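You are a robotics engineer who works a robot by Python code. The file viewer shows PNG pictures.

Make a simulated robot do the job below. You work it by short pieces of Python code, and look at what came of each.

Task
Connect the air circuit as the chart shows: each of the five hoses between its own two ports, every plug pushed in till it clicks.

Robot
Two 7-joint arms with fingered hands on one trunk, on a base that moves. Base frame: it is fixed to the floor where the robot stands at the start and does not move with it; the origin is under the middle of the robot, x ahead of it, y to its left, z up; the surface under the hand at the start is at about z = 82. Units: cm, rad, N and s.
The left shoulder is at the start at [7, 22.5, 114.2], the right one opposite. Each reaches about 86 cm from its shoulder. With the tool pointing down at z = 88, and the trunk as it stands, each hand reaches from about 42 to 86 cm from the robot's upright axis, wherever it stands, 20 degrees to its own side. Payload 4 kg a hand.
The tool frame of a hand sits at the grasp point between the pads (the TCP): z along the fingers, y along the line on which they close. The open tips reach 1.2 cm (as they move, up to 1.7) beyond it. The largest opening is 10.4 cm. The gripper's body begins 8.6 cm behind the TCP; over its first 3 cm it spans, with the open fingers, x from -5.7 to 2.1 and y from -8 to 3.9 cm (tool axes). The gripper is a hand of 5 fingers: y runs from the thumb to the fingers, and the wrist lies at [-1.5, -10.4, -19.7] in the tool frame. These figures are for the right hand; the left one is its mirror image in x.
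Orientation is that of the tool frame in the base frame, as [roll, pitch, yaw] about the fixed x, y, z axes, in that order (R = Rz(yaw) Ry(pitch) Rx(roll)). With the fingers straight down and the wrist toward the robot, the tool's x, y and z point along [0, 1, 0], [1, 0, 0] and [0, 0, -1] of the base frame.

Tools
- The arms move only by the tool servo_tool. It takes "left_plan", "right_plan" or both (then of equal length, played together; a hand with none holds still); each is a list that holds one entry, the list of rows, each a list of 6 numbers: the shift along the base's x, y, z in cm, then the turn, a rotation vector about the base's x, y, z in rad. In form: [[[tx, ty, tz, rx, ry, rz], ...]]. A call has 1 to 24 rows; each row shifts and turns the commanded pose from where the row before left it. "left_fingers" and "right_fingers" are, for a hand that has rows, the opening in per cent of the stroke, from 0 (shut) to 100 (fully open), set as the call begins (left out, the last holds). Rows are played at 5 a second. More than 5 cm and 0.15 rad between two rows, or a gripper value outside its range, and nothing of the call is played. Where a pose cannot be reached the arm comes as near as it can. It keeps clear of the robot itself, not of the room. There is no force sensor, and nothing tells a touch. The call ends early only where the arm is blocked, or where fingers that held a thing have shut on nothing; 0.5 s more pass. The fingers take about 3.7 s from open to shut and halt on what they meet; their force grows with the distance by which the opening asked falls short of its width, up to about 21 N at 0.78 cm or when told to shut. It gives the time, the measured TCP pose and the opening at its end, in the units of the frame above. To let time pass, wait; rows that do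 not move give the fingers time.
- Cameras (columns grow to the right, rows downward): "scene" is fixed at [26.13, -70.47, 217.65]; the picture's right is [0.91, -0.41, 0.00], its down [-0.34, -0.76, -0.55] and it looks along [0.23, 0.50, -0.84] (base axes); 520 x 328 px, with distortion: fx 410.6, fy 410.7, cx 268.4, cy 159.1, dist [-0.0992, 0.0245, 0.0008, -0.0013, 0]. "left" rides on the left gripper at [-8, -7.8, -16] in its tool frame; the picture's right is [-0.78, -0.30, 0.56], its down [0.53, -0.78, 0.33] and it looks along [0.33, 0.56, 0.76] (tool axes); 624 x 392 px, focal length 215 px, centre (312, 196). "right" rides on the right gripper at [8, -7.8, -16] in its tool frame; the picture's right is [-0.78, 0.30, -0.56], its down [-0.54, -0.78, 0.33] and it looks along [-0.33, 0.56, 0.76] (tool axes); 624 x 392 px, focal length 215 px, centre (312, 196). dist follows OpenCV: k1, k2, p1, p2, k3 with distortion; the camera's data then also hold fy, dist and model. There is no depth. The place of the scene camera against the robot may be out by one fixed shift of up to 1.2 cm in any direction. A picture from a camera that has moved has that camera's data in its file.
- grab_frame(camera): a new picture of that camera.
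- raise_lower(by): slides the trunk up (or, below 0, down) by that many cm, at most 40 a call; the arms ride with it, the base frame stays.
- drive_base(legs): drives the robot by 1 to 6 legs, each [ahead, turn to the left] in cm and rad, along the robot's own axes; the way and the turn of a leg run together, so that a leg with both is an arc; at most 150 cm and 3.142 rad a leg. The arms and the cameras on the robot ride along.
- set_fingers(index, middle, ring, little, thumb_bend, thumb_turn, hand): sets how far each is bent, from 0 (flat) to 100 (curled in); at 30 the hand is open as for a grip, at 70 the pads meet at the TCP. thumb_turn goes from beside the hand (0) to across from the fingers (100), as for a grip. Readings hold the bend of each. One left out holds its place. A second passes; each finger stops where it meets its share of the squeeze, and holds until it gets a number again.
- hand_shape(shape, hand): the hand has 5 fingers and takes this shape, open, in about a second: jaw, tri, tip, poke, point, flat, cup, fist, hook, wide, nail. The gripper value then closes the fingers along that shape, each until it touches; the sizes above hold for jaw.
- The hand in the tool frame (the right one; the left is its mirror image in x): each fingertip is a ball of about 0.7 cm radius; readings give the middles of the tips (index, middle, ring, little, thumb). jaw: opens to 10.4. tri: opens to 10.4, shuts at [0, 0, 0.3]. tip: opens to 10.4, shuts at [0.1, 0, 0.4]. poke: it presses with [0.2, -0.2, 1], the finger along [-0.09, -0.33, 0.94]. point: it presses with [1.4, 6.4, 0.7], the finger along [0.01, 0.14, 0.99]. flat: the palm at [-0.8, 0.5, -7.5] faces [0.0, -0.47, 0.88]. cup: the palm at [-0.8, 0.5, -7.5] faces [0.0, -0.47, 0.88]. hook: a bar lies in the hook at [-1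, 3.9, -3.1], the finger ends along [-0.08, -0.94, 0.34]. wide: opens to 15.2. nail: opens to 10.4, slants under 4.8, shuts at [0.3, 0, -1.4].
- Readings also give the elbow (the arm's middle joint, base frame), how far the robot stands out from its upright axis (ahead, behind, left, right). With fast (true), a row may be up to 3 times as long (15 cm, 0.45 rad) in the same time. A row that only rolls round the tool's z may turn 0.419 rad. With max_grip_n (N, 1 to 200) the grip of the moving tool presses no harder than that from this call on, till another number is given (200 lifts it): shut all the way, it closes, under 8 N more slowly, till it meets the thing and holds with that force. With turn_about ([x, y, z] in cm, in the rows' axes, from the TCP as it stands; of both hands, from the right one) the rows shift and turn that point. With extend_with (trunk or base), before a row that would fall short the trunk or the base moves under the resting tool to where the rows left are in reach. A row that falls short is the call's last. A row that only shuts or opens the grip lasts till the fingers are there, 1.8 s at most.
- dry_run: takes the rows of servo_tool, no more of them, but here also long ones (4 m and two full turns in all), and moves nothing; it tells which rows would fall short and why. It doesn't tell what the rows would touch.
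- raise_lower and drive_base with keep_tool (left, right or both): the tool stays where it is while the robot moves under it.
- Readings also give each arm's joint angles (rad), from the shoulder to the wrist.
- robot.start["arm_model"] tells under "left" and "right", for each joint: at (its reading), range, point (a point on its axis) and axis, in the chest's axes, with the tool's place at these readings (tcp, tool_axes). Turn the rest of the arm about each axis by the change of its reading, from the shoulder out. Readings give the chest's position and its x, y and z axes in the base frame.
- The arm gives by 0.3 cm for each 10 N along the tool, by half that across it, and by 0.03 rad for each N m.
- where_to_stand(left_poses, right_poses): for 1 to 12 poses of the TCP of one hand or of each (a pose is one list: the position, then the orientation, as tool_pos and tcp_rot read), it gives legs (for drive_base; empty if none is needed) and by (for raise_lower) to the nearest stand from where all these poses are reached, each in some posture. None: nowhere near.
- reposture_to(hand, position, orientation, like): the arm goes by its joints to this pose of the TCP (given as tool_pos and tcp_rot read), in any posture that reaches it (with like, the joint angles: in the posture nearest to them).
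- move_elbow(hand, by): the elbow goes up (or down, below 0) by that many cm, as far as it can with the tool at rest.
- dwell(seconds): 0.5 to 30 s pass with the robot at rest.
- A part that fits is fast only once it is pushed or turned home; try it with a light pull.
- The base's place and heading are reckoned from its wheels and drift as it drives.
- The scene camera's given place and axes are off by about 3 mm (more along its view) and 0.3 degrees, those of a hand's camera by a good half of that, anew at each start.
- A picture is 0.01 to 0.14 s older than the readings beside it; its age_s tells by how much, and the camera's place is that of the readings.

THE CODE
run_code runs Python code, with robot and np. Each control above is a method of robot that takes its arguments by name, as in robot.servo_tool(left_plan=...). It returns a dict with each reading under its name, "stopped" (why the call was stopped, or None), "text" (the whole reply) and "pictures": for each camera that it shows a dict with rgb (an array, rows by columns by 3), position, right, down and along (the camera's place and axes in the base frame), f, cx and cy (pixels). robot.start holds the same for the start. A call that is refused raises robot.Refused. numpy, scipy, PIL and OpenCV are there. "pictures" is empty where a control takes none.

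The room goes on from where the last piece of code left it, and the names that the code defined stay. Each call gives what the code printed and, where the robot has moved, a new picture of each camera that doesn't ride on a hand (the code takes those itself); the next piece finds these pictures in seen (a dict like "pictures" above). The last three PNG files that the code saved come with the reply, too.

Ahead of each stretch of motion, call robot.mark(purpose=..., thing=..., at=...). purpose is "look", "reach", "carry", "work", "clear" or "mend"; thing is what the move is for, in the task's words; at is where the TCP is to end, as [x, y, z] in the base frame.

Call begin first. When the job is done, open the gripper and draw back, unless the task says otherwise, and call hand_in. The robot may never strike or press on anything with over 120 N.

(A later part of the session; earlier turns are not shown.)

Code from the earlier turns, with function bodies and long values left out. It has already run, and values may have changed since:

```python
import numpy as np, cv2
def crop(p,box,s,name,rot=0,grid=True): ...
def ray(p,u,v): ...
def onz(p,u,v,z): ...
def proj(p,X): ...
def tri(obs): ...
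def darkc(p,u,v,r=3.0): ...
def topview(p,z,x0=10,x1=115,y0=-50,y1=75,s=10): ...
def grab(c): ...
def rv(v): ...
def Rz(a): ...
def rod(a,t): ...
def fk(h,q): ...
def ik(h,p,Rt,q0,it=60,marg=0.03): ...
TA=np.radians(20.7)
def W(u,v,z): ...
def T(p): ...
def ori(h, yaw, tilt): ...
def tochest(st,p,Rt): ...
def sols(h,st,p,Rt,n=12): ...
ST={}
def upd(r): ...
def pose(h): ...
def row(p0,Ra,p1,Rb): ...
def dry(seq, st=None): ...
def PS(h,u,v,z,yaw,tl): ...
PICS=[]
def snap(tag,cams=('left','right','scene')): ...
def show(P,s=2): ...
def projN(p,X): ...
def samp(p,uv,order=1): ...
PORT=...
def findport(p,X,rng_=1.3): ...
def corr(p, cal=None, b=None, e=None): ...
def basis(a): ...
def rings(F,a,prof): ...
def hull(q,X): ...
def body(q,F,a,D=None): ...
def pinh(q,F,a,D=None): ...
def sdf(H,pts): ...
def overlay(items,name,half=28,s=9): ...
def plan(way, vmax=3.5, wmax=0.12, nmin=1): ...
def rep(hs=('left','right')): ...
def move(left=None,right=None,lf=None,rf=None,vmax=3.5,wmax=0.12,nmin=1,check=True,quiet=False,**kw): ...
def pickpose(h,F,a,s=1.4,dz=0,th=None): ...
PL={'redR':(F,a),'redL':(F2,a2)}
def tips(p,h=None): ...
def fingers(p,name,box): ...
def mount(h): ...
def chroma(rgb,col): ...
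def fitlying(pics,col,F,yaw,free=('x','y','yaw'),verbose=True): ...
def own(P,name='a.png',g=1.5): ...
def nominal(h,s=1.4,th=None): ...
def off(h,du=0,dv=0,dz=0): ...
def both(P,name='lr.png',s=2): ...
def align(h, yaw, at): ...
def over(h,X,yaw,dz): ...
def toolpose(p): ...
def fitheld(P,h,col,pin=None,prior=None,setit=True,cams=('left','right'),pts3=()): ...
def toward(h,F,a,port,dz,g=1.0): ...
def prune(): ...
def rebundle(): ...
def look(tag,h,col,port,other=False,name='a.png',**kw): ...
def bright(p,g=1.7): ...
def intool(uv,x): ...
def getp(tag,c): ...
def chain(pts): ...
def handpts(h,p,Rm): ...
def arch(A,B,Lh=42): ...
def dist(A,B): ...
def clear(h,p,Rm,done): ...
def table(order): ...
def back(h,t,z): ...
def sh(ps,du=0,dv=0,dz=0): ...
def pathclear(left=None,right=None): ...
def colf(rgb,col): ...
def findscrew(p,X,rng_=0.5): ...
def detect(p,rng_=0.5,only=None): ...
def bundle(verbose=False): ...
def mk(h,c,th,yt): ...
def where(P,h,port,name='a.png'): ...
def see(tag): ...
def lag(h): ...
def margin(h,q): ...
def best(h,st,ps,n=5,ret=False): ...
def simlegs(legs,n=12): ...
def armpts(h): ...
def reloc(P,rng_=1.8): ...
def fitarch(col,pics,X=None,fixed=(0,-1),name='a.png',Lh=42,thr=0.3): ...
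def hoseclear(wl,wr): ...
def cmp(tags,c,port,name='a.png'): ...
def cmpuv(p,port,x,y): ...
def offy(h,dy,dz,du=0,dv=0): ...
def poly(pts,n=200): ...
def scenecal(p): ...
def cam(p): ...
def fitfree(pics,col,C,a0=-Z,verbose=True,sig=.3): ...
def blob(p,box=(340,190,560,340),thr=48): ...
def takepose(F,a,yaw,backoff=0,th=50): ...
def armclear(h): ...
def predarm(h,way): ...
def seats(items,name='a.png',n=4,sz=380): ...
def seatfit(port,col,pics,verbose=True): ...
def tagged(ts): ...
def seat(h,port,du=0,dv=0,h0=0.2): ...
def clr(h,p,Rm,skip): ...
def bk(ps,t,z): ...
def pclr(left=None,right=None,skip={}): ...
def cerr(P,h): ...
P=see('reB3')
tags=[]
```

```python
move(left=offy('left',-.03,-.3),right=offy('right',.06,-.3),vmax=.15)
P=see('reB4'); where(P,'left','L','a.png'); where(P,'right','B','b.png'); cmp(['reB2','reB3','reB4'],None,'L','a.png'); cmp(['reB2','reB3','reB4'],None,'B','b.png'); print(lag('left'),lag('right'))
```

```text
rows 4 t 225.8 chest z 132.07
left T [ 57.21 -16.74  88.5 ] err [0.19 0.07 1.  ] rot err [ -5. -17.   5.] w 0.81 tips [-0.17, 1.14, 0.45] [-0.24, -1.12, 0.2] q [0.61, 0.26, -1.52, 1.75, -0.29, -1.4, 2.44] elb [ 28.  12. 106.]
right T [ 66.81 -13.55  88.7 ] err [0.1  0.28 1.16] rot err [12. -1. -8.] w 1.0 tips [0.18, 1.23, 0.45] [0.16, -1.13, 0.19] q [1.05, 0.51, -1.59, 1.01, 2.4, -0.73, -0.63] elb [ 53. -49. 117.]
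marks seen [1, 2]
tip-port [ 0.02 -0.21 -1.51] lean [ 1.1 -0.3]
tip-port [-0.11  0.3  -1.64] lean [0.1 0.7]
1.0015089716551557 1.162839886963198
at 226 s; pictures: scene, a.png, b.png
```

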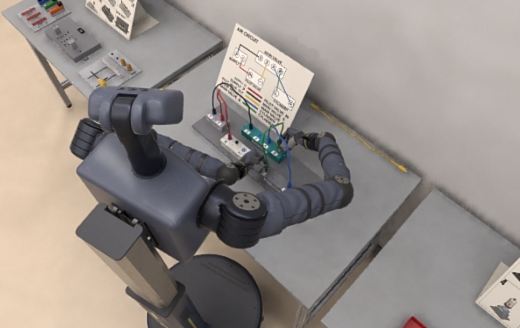

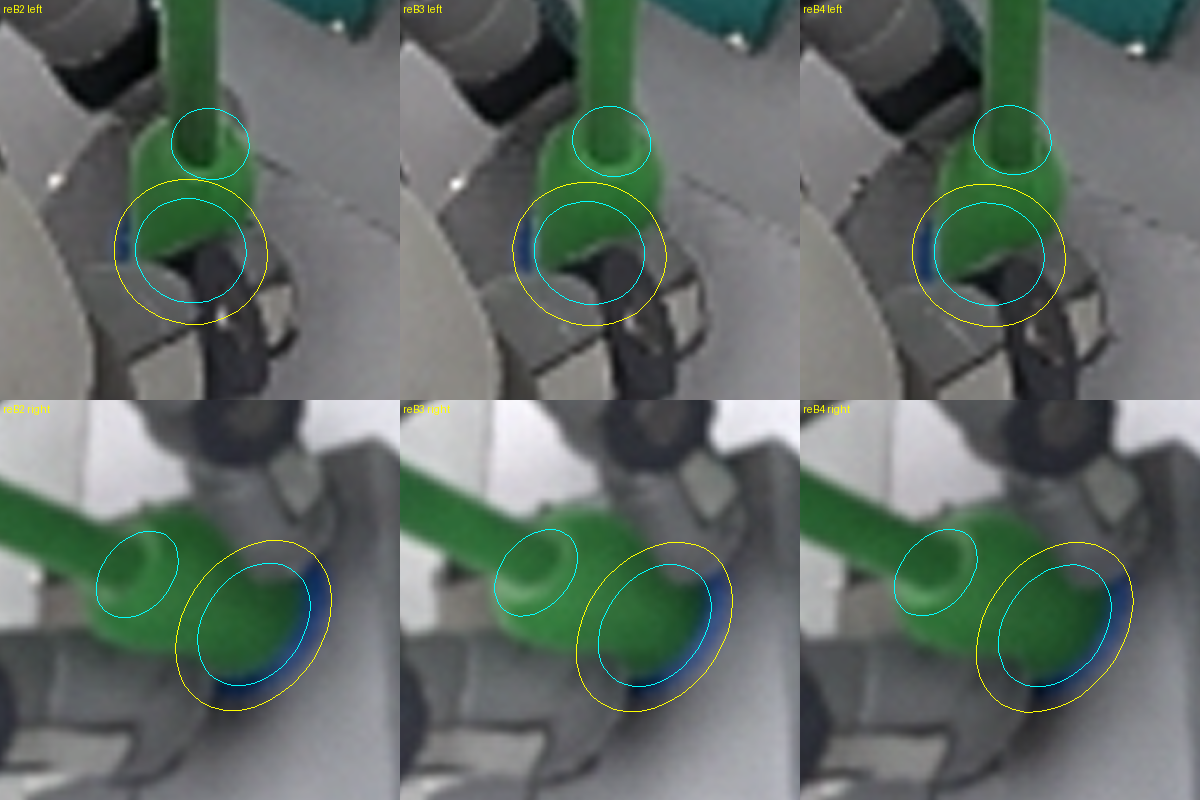

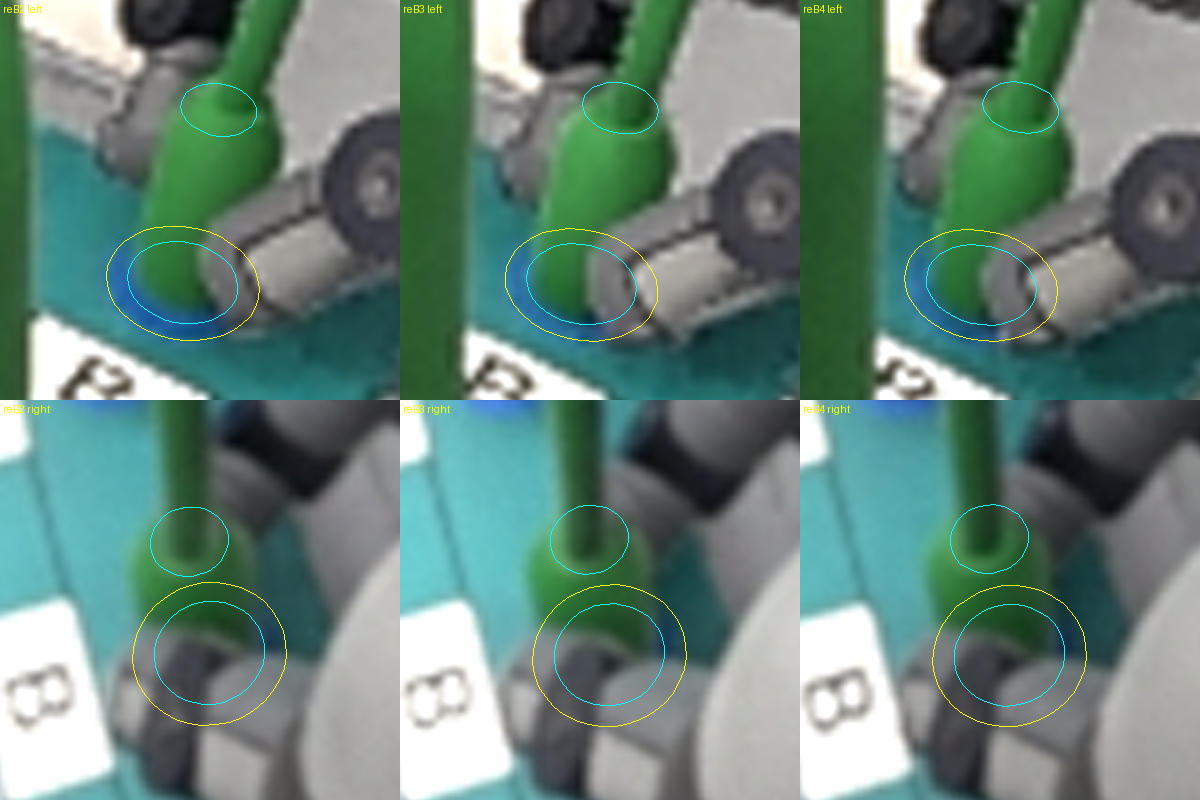

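```python
robot.mark(purpose="clear",thing="green plugs in B and L",at=off('right',0,0,.9)[0].round(1).tolist())
move(left=offy('left',0.17,0.85),right=offy('right',0.2,0.9),lf=30,rf=30,vmax=.6,nmin=2)
P=see('reB5'); cmp(['reB1','reB4','reB5'],None,'L','a.png'); cmp(['reB1','reB4','reB5'],None,'B','b.png'); both(P)
```

```text
rows 3 t 227.0 chest z 131.86
left T [ 57.08 -16.57  88.46] err [-0.06  0.11  0.11] rot err [-2.  0.  2.] w 3.41 tips [-0.01, 2.48, 0.36] [-0.01, -2.28, 0.26] q [0.61, 0.26, -1.52, 1.76, -0.28, -1.41, 2.42] elb [ 28.  13. 106.]
right T [ 66.71 -13.92  88.72] err [-0.12 -0.26  0.28] rot err [-1. -1. -6.] w 2.87 tips [0.06, 2.24, 0.36] [0.11, -2.19, 0.22] q [1.06, 0.52, -1.6, 1.03, 2.38, -0.73, -0.61] elb [ 53. -50. 117.]
marks seen [4, 2]
at 227 s; pictures: scene, a.png, b.png, lr.png
```

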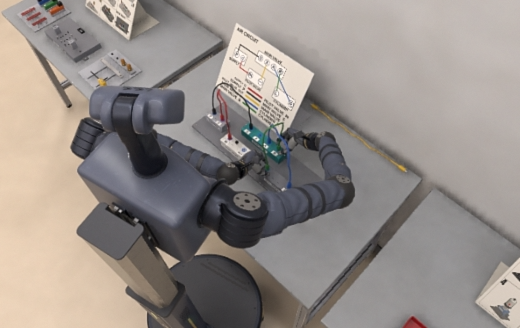

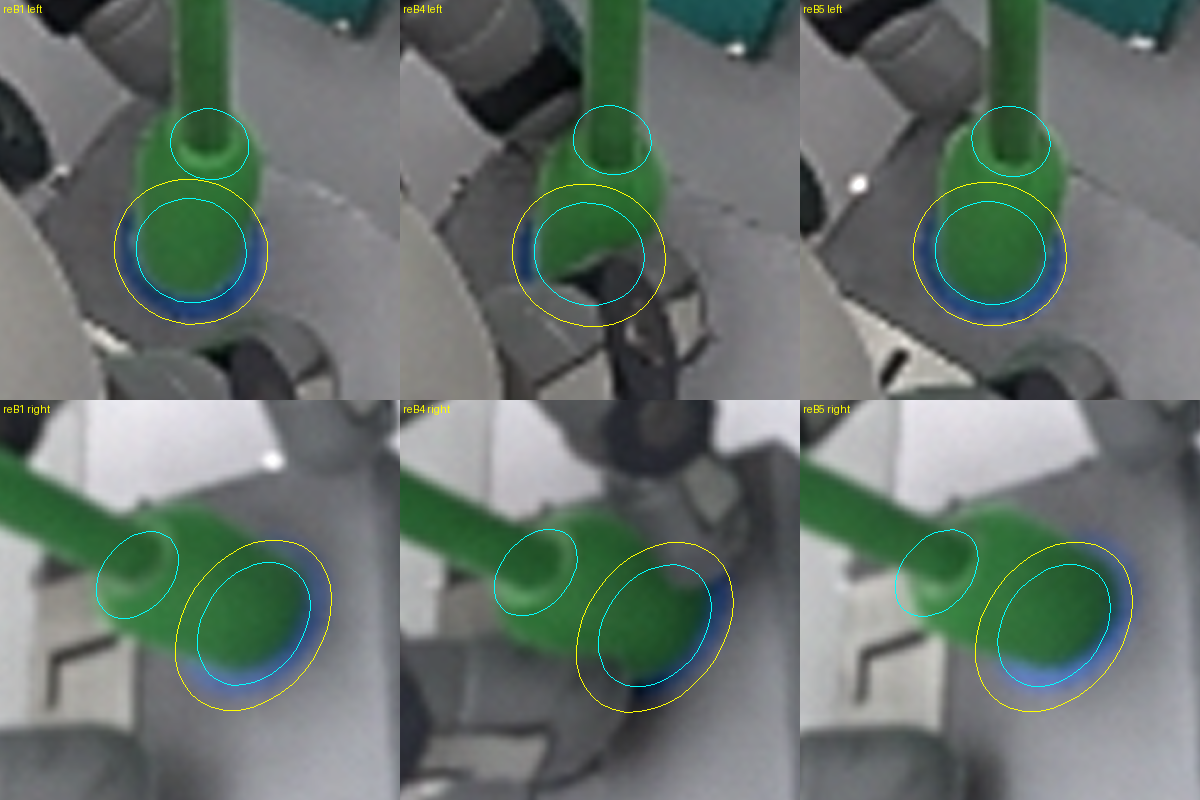

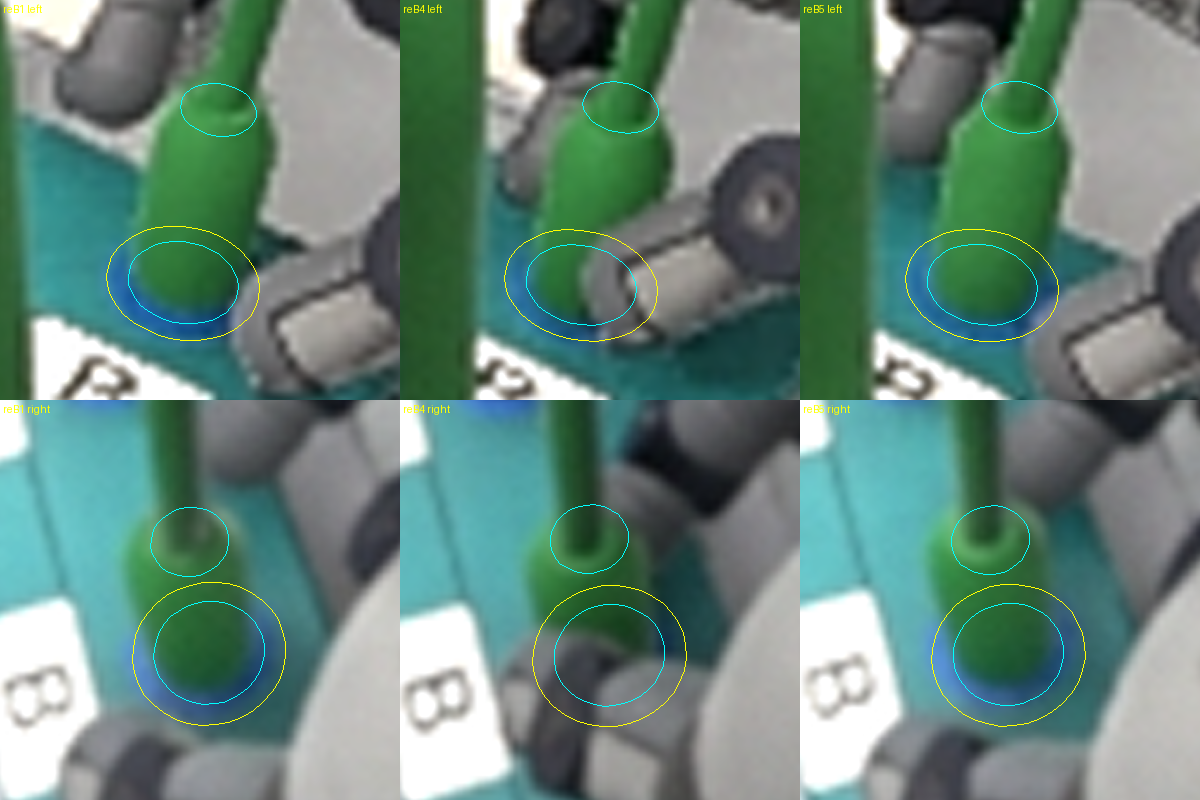

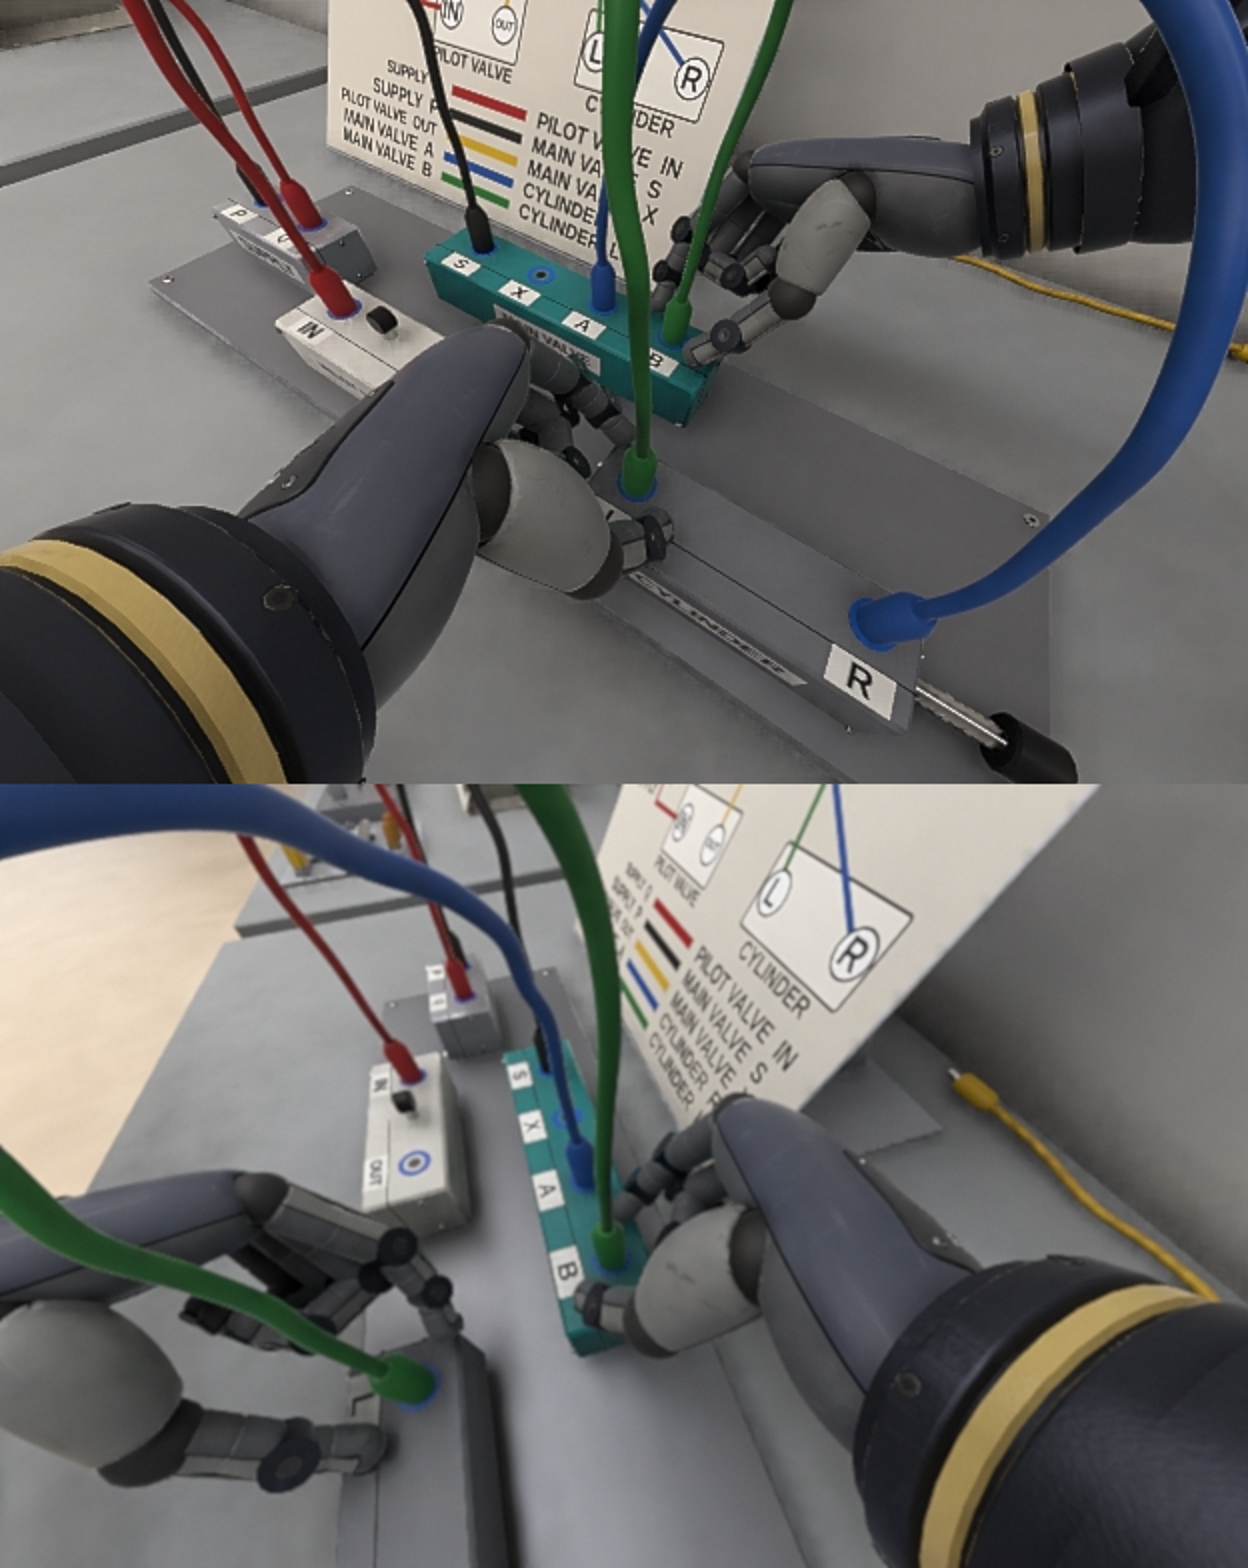

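```python
crop(bright(P['scene'],1.5),(300,90,480,290),6,'a.png')
crop(bright(getp('hoverBlack','right'),1.5),(0,0,624,392),2,'b.png')
crop(bright(getp('reB5','right'),1.5),(380,80,624,290),5,'c.png')
```

```text
at 227 s; pictures: a.png, b.png, c.png
```

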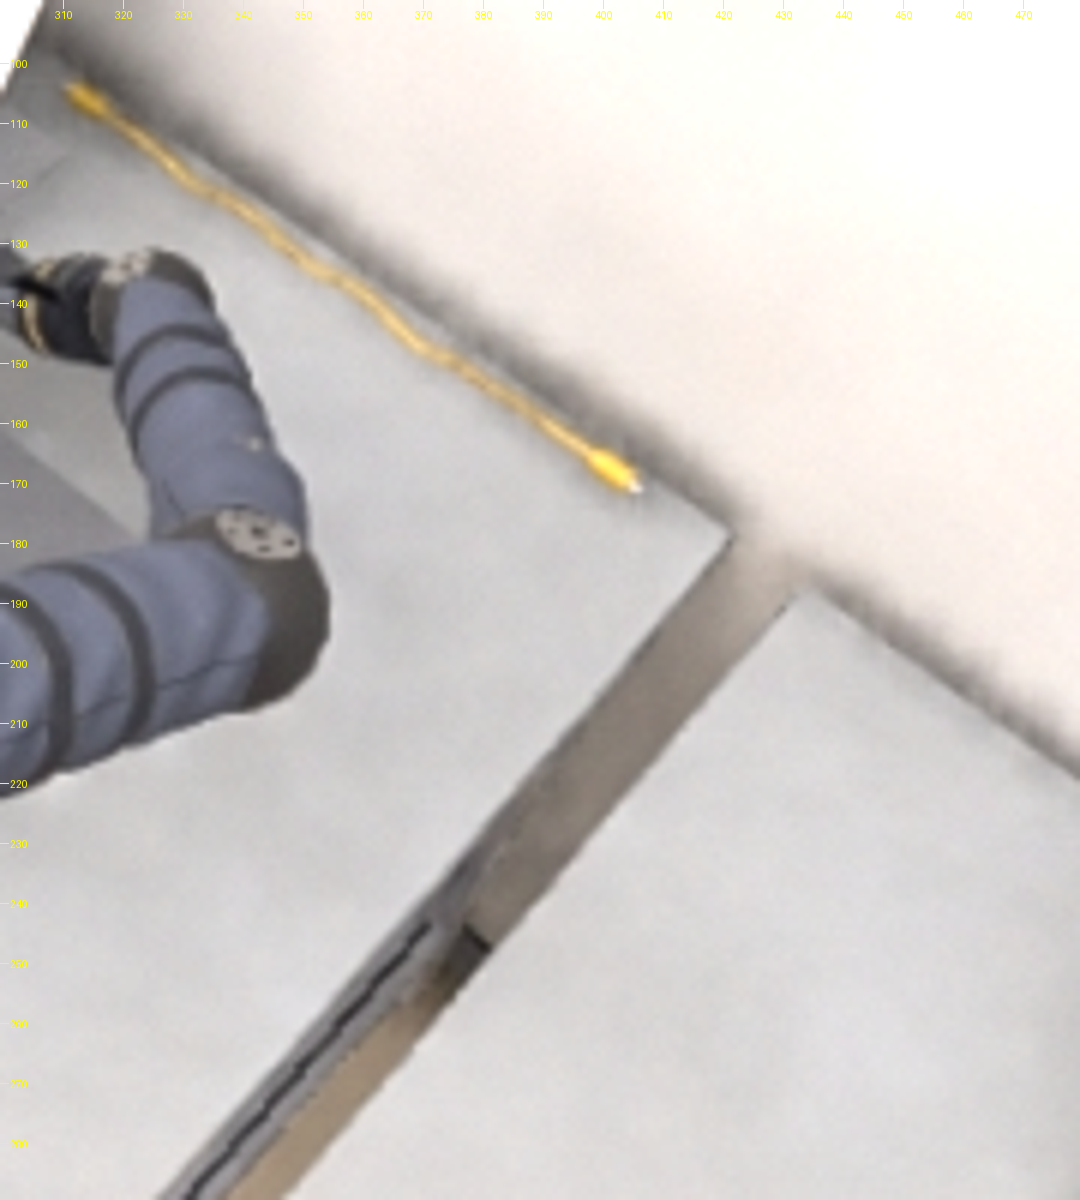

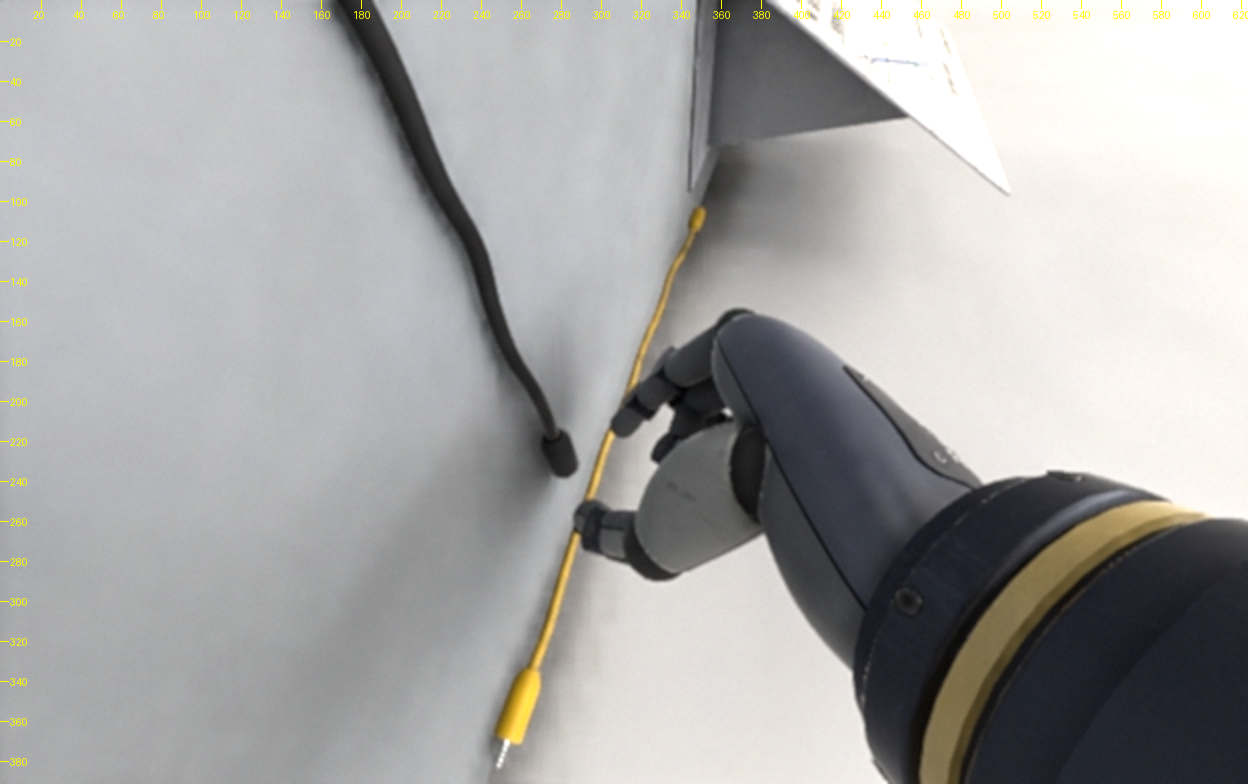

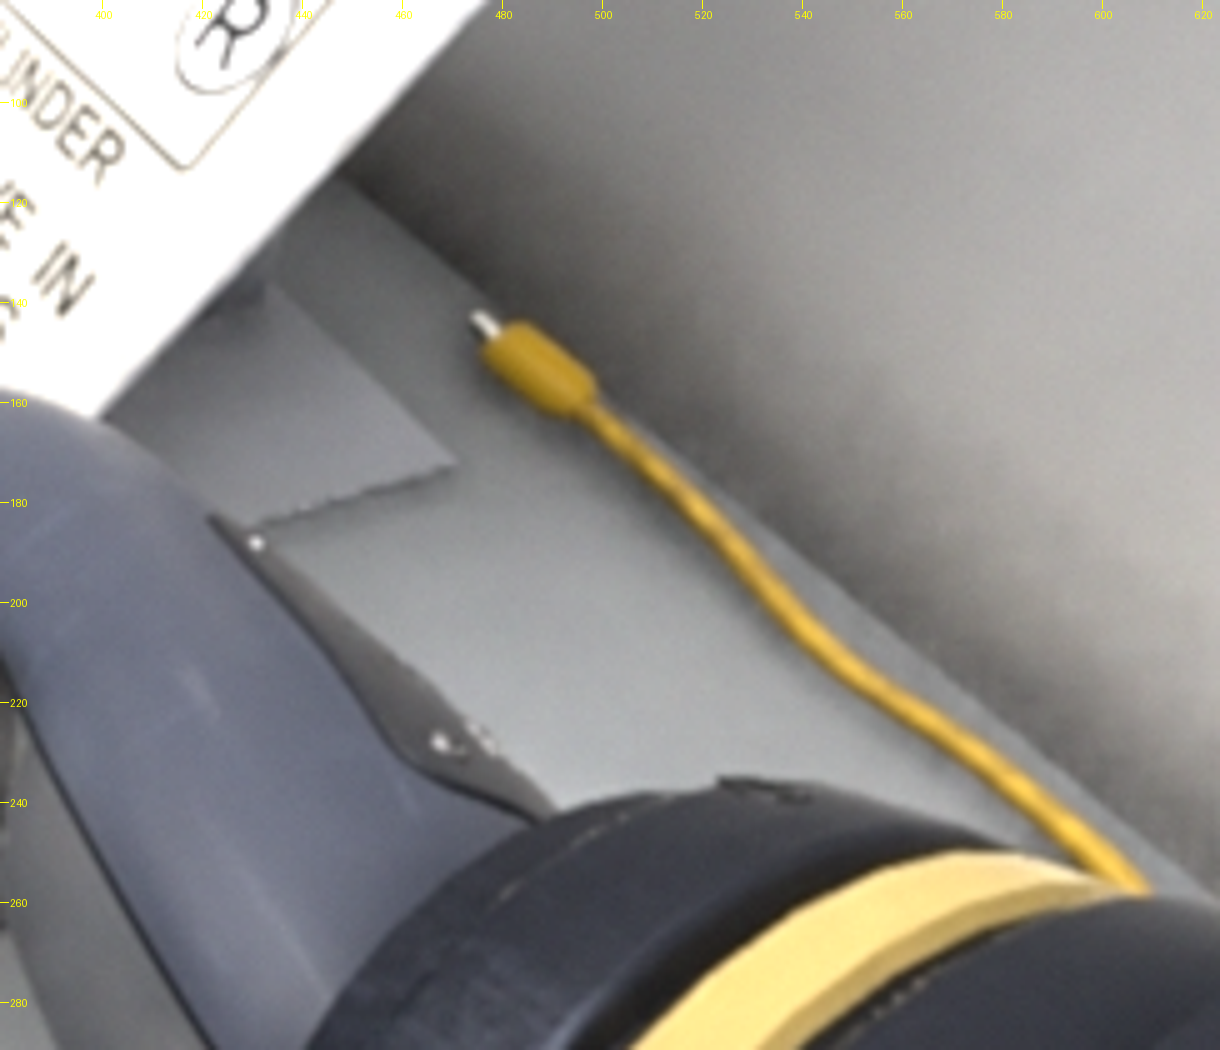

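```python
sc=[p for p in PICS if p['cam']=='scene' and p['tag'] in ('reB','reB1','reB2','reB3','reB4','reB5','reI','reI2','reI3','reI4','relP','push2P','pullP','pressP','inP')]
avg=dict(sc[-1]); avg['rgb']=np.mean([p['rgb'] for p in sc],0).astype('u1'); crop(bright(avg,1.6),(355,230,395,275),22,'a.png')
q=cam(P['scene'])
print('table corner',T(onz(q,421,178.5,82)).round(1),'nbr',T(onz(q,433,187,82)).round(1))
for uv in ((379,245.5),(376,250),(374,253),(372,255)):
    print(uv,[T(onz(q,*uv,z)).round(1) for z in (0,8,10)])
print('table edge',[T(onz(cam(getp('reB5','right')),*uv,82)).round(1) for uv in ((448,116),(540,190),(620,257))],'stand foot',[T(onz(cam(getp('reB5','right')),*uv,82.3)).round(1) for uv in ((470,171.5),(430,184),(433,137))])
```

```text
table corner [ 98.8 -60.1  82. ] nbr [ 98.9 -65.6  82. ]
(379, 245.5) [array([104.1, -58.9,   0. ]), array([100.3, -59.5,   8. ]), array([ 99.4, -59.6,  10. ])]
(376, 250) [array([100.8, -59.3,   0. ]), array([ 97.1, -59.8,   8. ]), array([ 96.2, -60. ,  10. ])]
(374, 253) [array([ 98.6, -59.5,   0. ]), array([ 95. , -60.1,   8. ]), array([ 94.1, -60.2,  10. ])]
(372, 255) [array([ 96.9, -59.5,   0. ]), array([ 93.3, -60. ,   8. ]), array([ 92.4, -60.2,  10. ])]
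table edge [array([97.8,  5. , 82. ]), array([ 98.6, -13.3,  82. ]), array([ 98.7, -22.9,  82. ])] stand foot [array([92. , -7.9, 82.3]), array([85.4, -8.2, 82.3]), array([91.6,  0.4, 82.3])]
at 227 s; pictures: a.png
```

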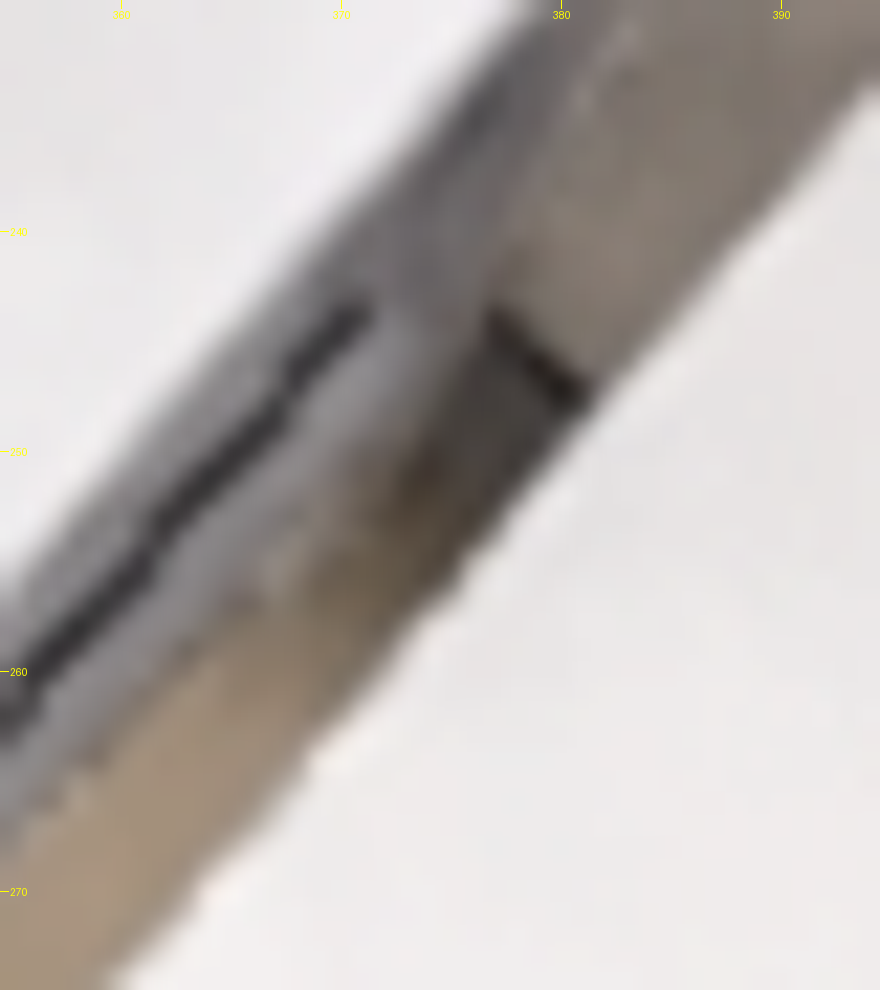

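```python
F,a=PL['yellowR']; F=F.copy(); F[2]=82.75
pics=[getp('hoverBlack','right'),getp('shutBlack','right'),getp('relP','right'),getp('nearP','right')]
F,a,D=fitlying(pics,'yellow',F,np.radians(-90),free=('x','y','yaw','z'))
overlay([(p,F,a) for p in pics],'a.png')
print(getp('hoverBlack','right')['st']['chest position'],getp('hoverBlack','right')['base'],T(getp('hoverBlack','right')['st']['left_tool_pos']),T(getp('hoverBlack','right')['st']['left_elbow']),T(getp('hoverBlack','right')['st']['right_tool_pos']))
print({k:v for k,v in ST.items() if k not in('text',)})
FY=F.copy(); FY[2]=82.75; aY=a
for yw in (0,6,10,14):
    ps=pickpose('right',FY+1.5*(Rz(np.radians(yw))@a-a),Rz(np.radians(yw))@a,s=1.5,dz=-.1); Hh=handpts('right',*ps)
    print(yw,'max u',((Hh[:,:3]@Rz(TA))[:,0]+Hh[:,3]).max().round(2))
    for hd in (15.3,22,28):
        print('   ',hd,[(z,best('right',(10.95,-22.15,hd,z),sh(ps,-.45,0,0))) for z in (104,108,112,116,120)])
```

```text
yellow face [ 96.84 -53.22  82.8 ] yaw -89.1 el 0.0 {} rms 0.099
[18.41, -16.84, 131.92] 2 [47.017 -6.756 93.73 ] [ 17.45   27.283 112.44 ] [ 87.158 -42.064  85.74 ]
{'stopped': None, 'time_s': 227.0, 'left_tool_pos': [59.25, 4.67, 88.46], 'left_tcp_rot': [-3.139, 0.682, 2.808], 'left_gripper_width': 3.41, 'left_shape': 'tip', 'left_bend': [56.0, 96.0, 98.0, 99.0, 58.0, 100.0], 'left_fingertips': [[-0.01, 2.48, 0.36], [0.72, -0.27, -5.24], [2.54, -0.7, -5.99], [3.64, -0.79, -6.56], [-0.01, -2.28, 0.26]], 'left_joint angles': [0.609, 0.265, -1.52, 1.758, -0.276, -1.41, 2.423], 'left_elbow': [21.7, 21.87, 105.56], 'right_tool_pos': [67.32, 10.56, 88.72], 'right_tcp_rot': [-3.141, -0.679, 2.921], 'right_gripper_width': 2.87, 'right_shape': 'tip', 'right_bend': [57.0, 97.0, 98.0, 99.0, 60.0, 100.0], 'right_fingertips': [[0.06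, 2.24, 0.36], [-0.96, -0.39, -5.25], [-2.53, -0.73, -6.01], [-3.66, -0.73, -6.57], [0.11, -2.19, 0.22]], 'right_joint angles': [1.058, 0.518, -1.597, 1.03, 2.382, -0.728, -0.609], 'right_elbow': [66.72, -27.72, 117.3], 'trunk travel left (down, up)': [-81.6, 12.4], 'robot x, y, heading': [18.06, -16.86, 0.628], 'stands out': [64.2, 27.0, 34.7, 43.8], 'chest position': [18.4, -16.88, 131.86], 'chest axes': [[0.8078, 0.5895, 0.0], [-0.5895, 0.8078, -0.0001], [-0.0001, 0.0001, 1.0]], "left joints allow a turn about the tool's z of": [3.316, -1.571], "right joints allow a turn about the tool's z of": [2.269, -0.524]}
0 max u 101.03
    15.3 [(104, -1), (108, -1), (112, -1), (116, -1), (120, -1)]
    22 [(104, 0.6), (108, 0.6), (112, 0.6), (116, -1), (120, -1)]
    28 [(104, 0.6), (108, 0.6), (112, 0.6), (116, 0.6), (120, -1)]
6 max u 100.43
    15.3 [(104, 0.6), (108, 0.6), (112, -1), (116, -1), (120, -1)]
    22 [(104, 0.6), (108, 0.6), (112, 0.6), (116, 0.6), (120, -1)]
    28 [(104, 0.6), (108, 0.6), (112, 0.6), (116, 0.6), (120, 0.6)]
10 max u 100.18
    15.3 [(104, 0.6), (108, 0.6), (112, 0.6), (116, -1), (120, -1)]
    22 [(104, 0.6), (108, 0.6), (112, 0.6), (116, 0.6), (120, 0.6)]
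    28 [(104, 0.6), (108, 0.6), (112, 0.6), (116, 0.6), (120, 0.6)]
14 max u 99.93
    15.3 [(104, 0.6), (108, 0.6), (112, 0.6), (116, 0.6), (120, -1)]
    22 [(104, 0.6), (108, 0.6), (112, 0.6), (116, 0.6), (120, 0.6)]
    28 [(104, 0.6), (108, 0.6), (112, 0.6), (116, 0.6), (120, 0.6)]
at 227 s; pictures: a.png
```

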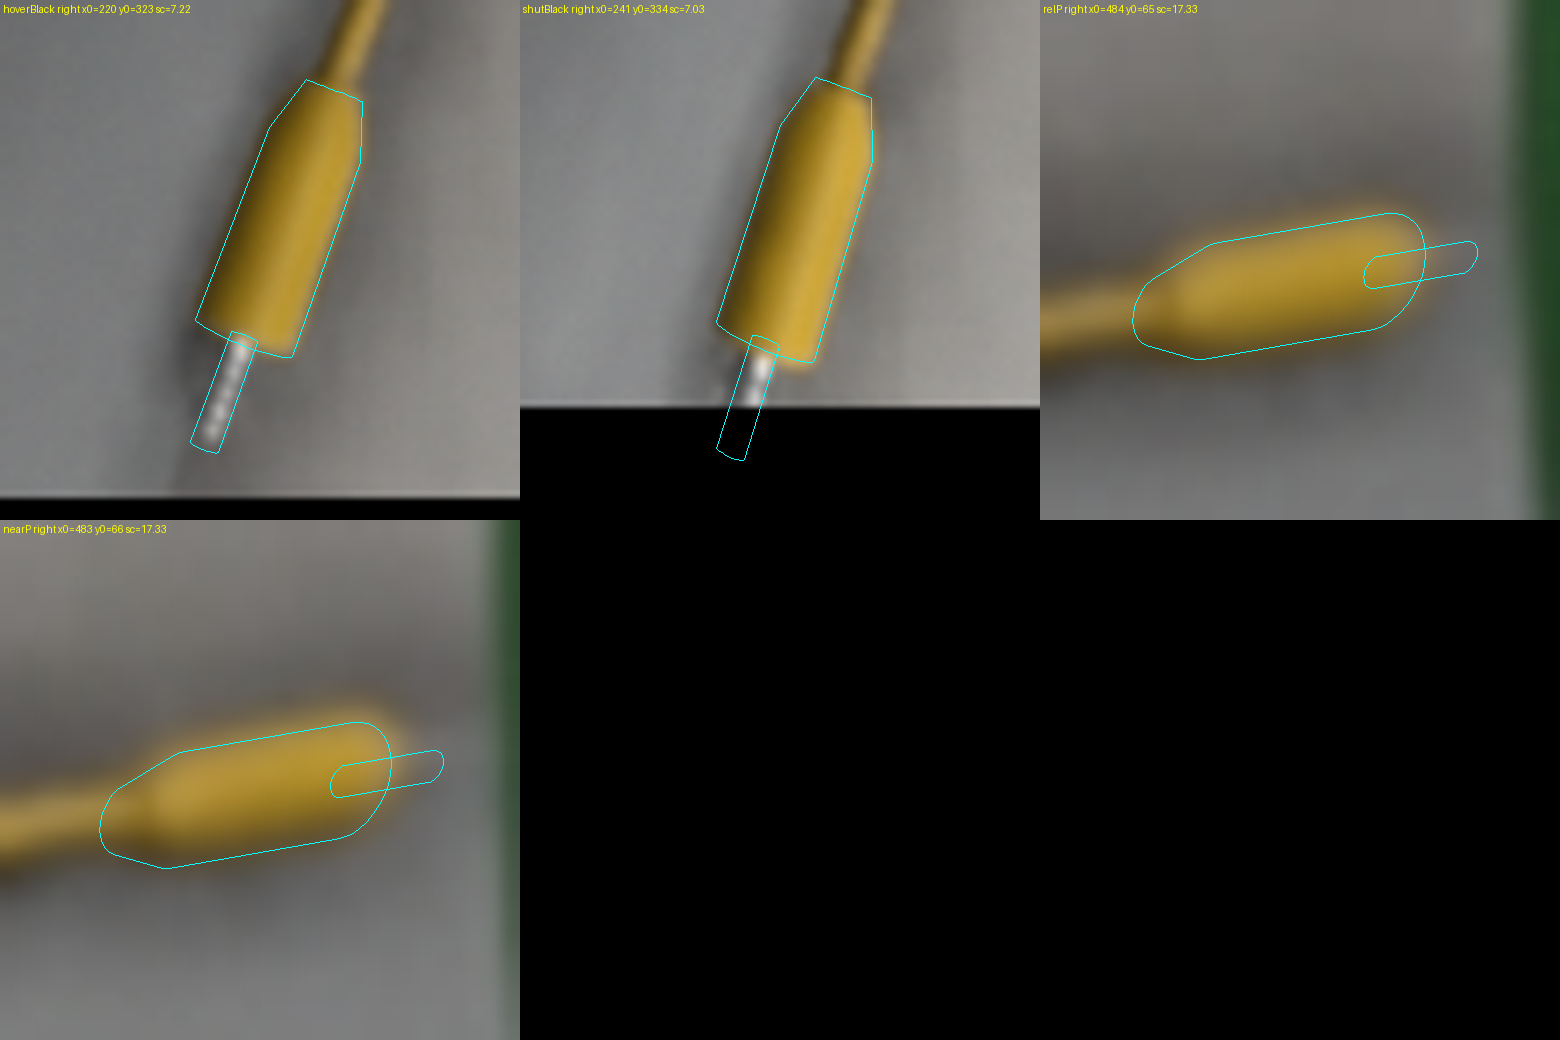

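```python
for t in ('start','turned','raised','reB5'):
    s=getp(t,'scene')['st']; print(t,s['chest position'],s['robot x, y, heading'],s['stands out'])
crop(bright(getp('turned','scene'),1.6),(20,40,260,300),4,'a.png'); crop(bright(getp('raised','scene'),1.6),(20,40,260,300),4,'b.png'); crop(bright(getp('reB5','scene'),1.6),(60,68,340,328),4,'c.png')
print(T(onz(cam(getp('reB5','scene')),404,169.5,82.75)))
```

```text
Traceback (most recent call last):
  File "code124", line 2, in <module>
    s=getp(t,'scene')['st']; print(t,s['chest position'],s['robot x, y, heading'],s['stands out'])
      ~~~~^^^^^^^^^^^
  File "code32", line 2, in getp
    def getp(tag,c): return [p for p in PICS if p['tag']==tag and p['cam']==c][-1]
                            ~~~~~~~~~~~~~~~~~~~~~~~~~~~~~~~~~~~~~~~~~~~~~~~~~~^^^^
IndexError: list index out of range
at 227 s; pictures: none, as the robot has not moved
```

```python
L_=[p for p in PICS if p['cam']=='scene']
for p in L_[:4]: s=p['st']; print(p['tag'],s.get('chest position'),s.get('robot x, y, heading'),s.get('stands out'))
s0=robot.start['pictures']['scene']; print(robot.start['chest position'],robot.start['stands out'])
crop(bright(s0,1.6),(0,40,260,300),4,'a.png'); crop(bright(L_[0],1.6),(0,40,260,300),4,'b.png'); crop(bright(getp('reB5','scene'),1.6),(60,68,340,328),4,'c.png')
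print(T(onz(cam(getp('reB5','scene')),404,169.5,82.75)))
```

```text
turned [0.02, 0.0, 114.23] [-0.06, 0.14, 0.361] [57.1, 27.0, 56.2, 47.0]
raised [0.03, 0.04, 124.09] [-0.06, 0.14, 0.361] [57.1, 27.0, 56.2, 47.0]
in1 [-0.01, 0.02, 124.13] [-0.06, 0.14, 0.361] [52.5, 27.0, 59.2, 42.3]
hover [-0.01, 0.02, 124.05] [-0.06, 0.14, 0.361] [51.3, 27.0, 54.1, 30.8]
[0.05, -0.05, 114.23] [58.0, 27.0, 56.1, 47.0]
[ 96.945 -53.015  82.75 ]
at 227 s; pictures: a.png, b.png, c.png
```

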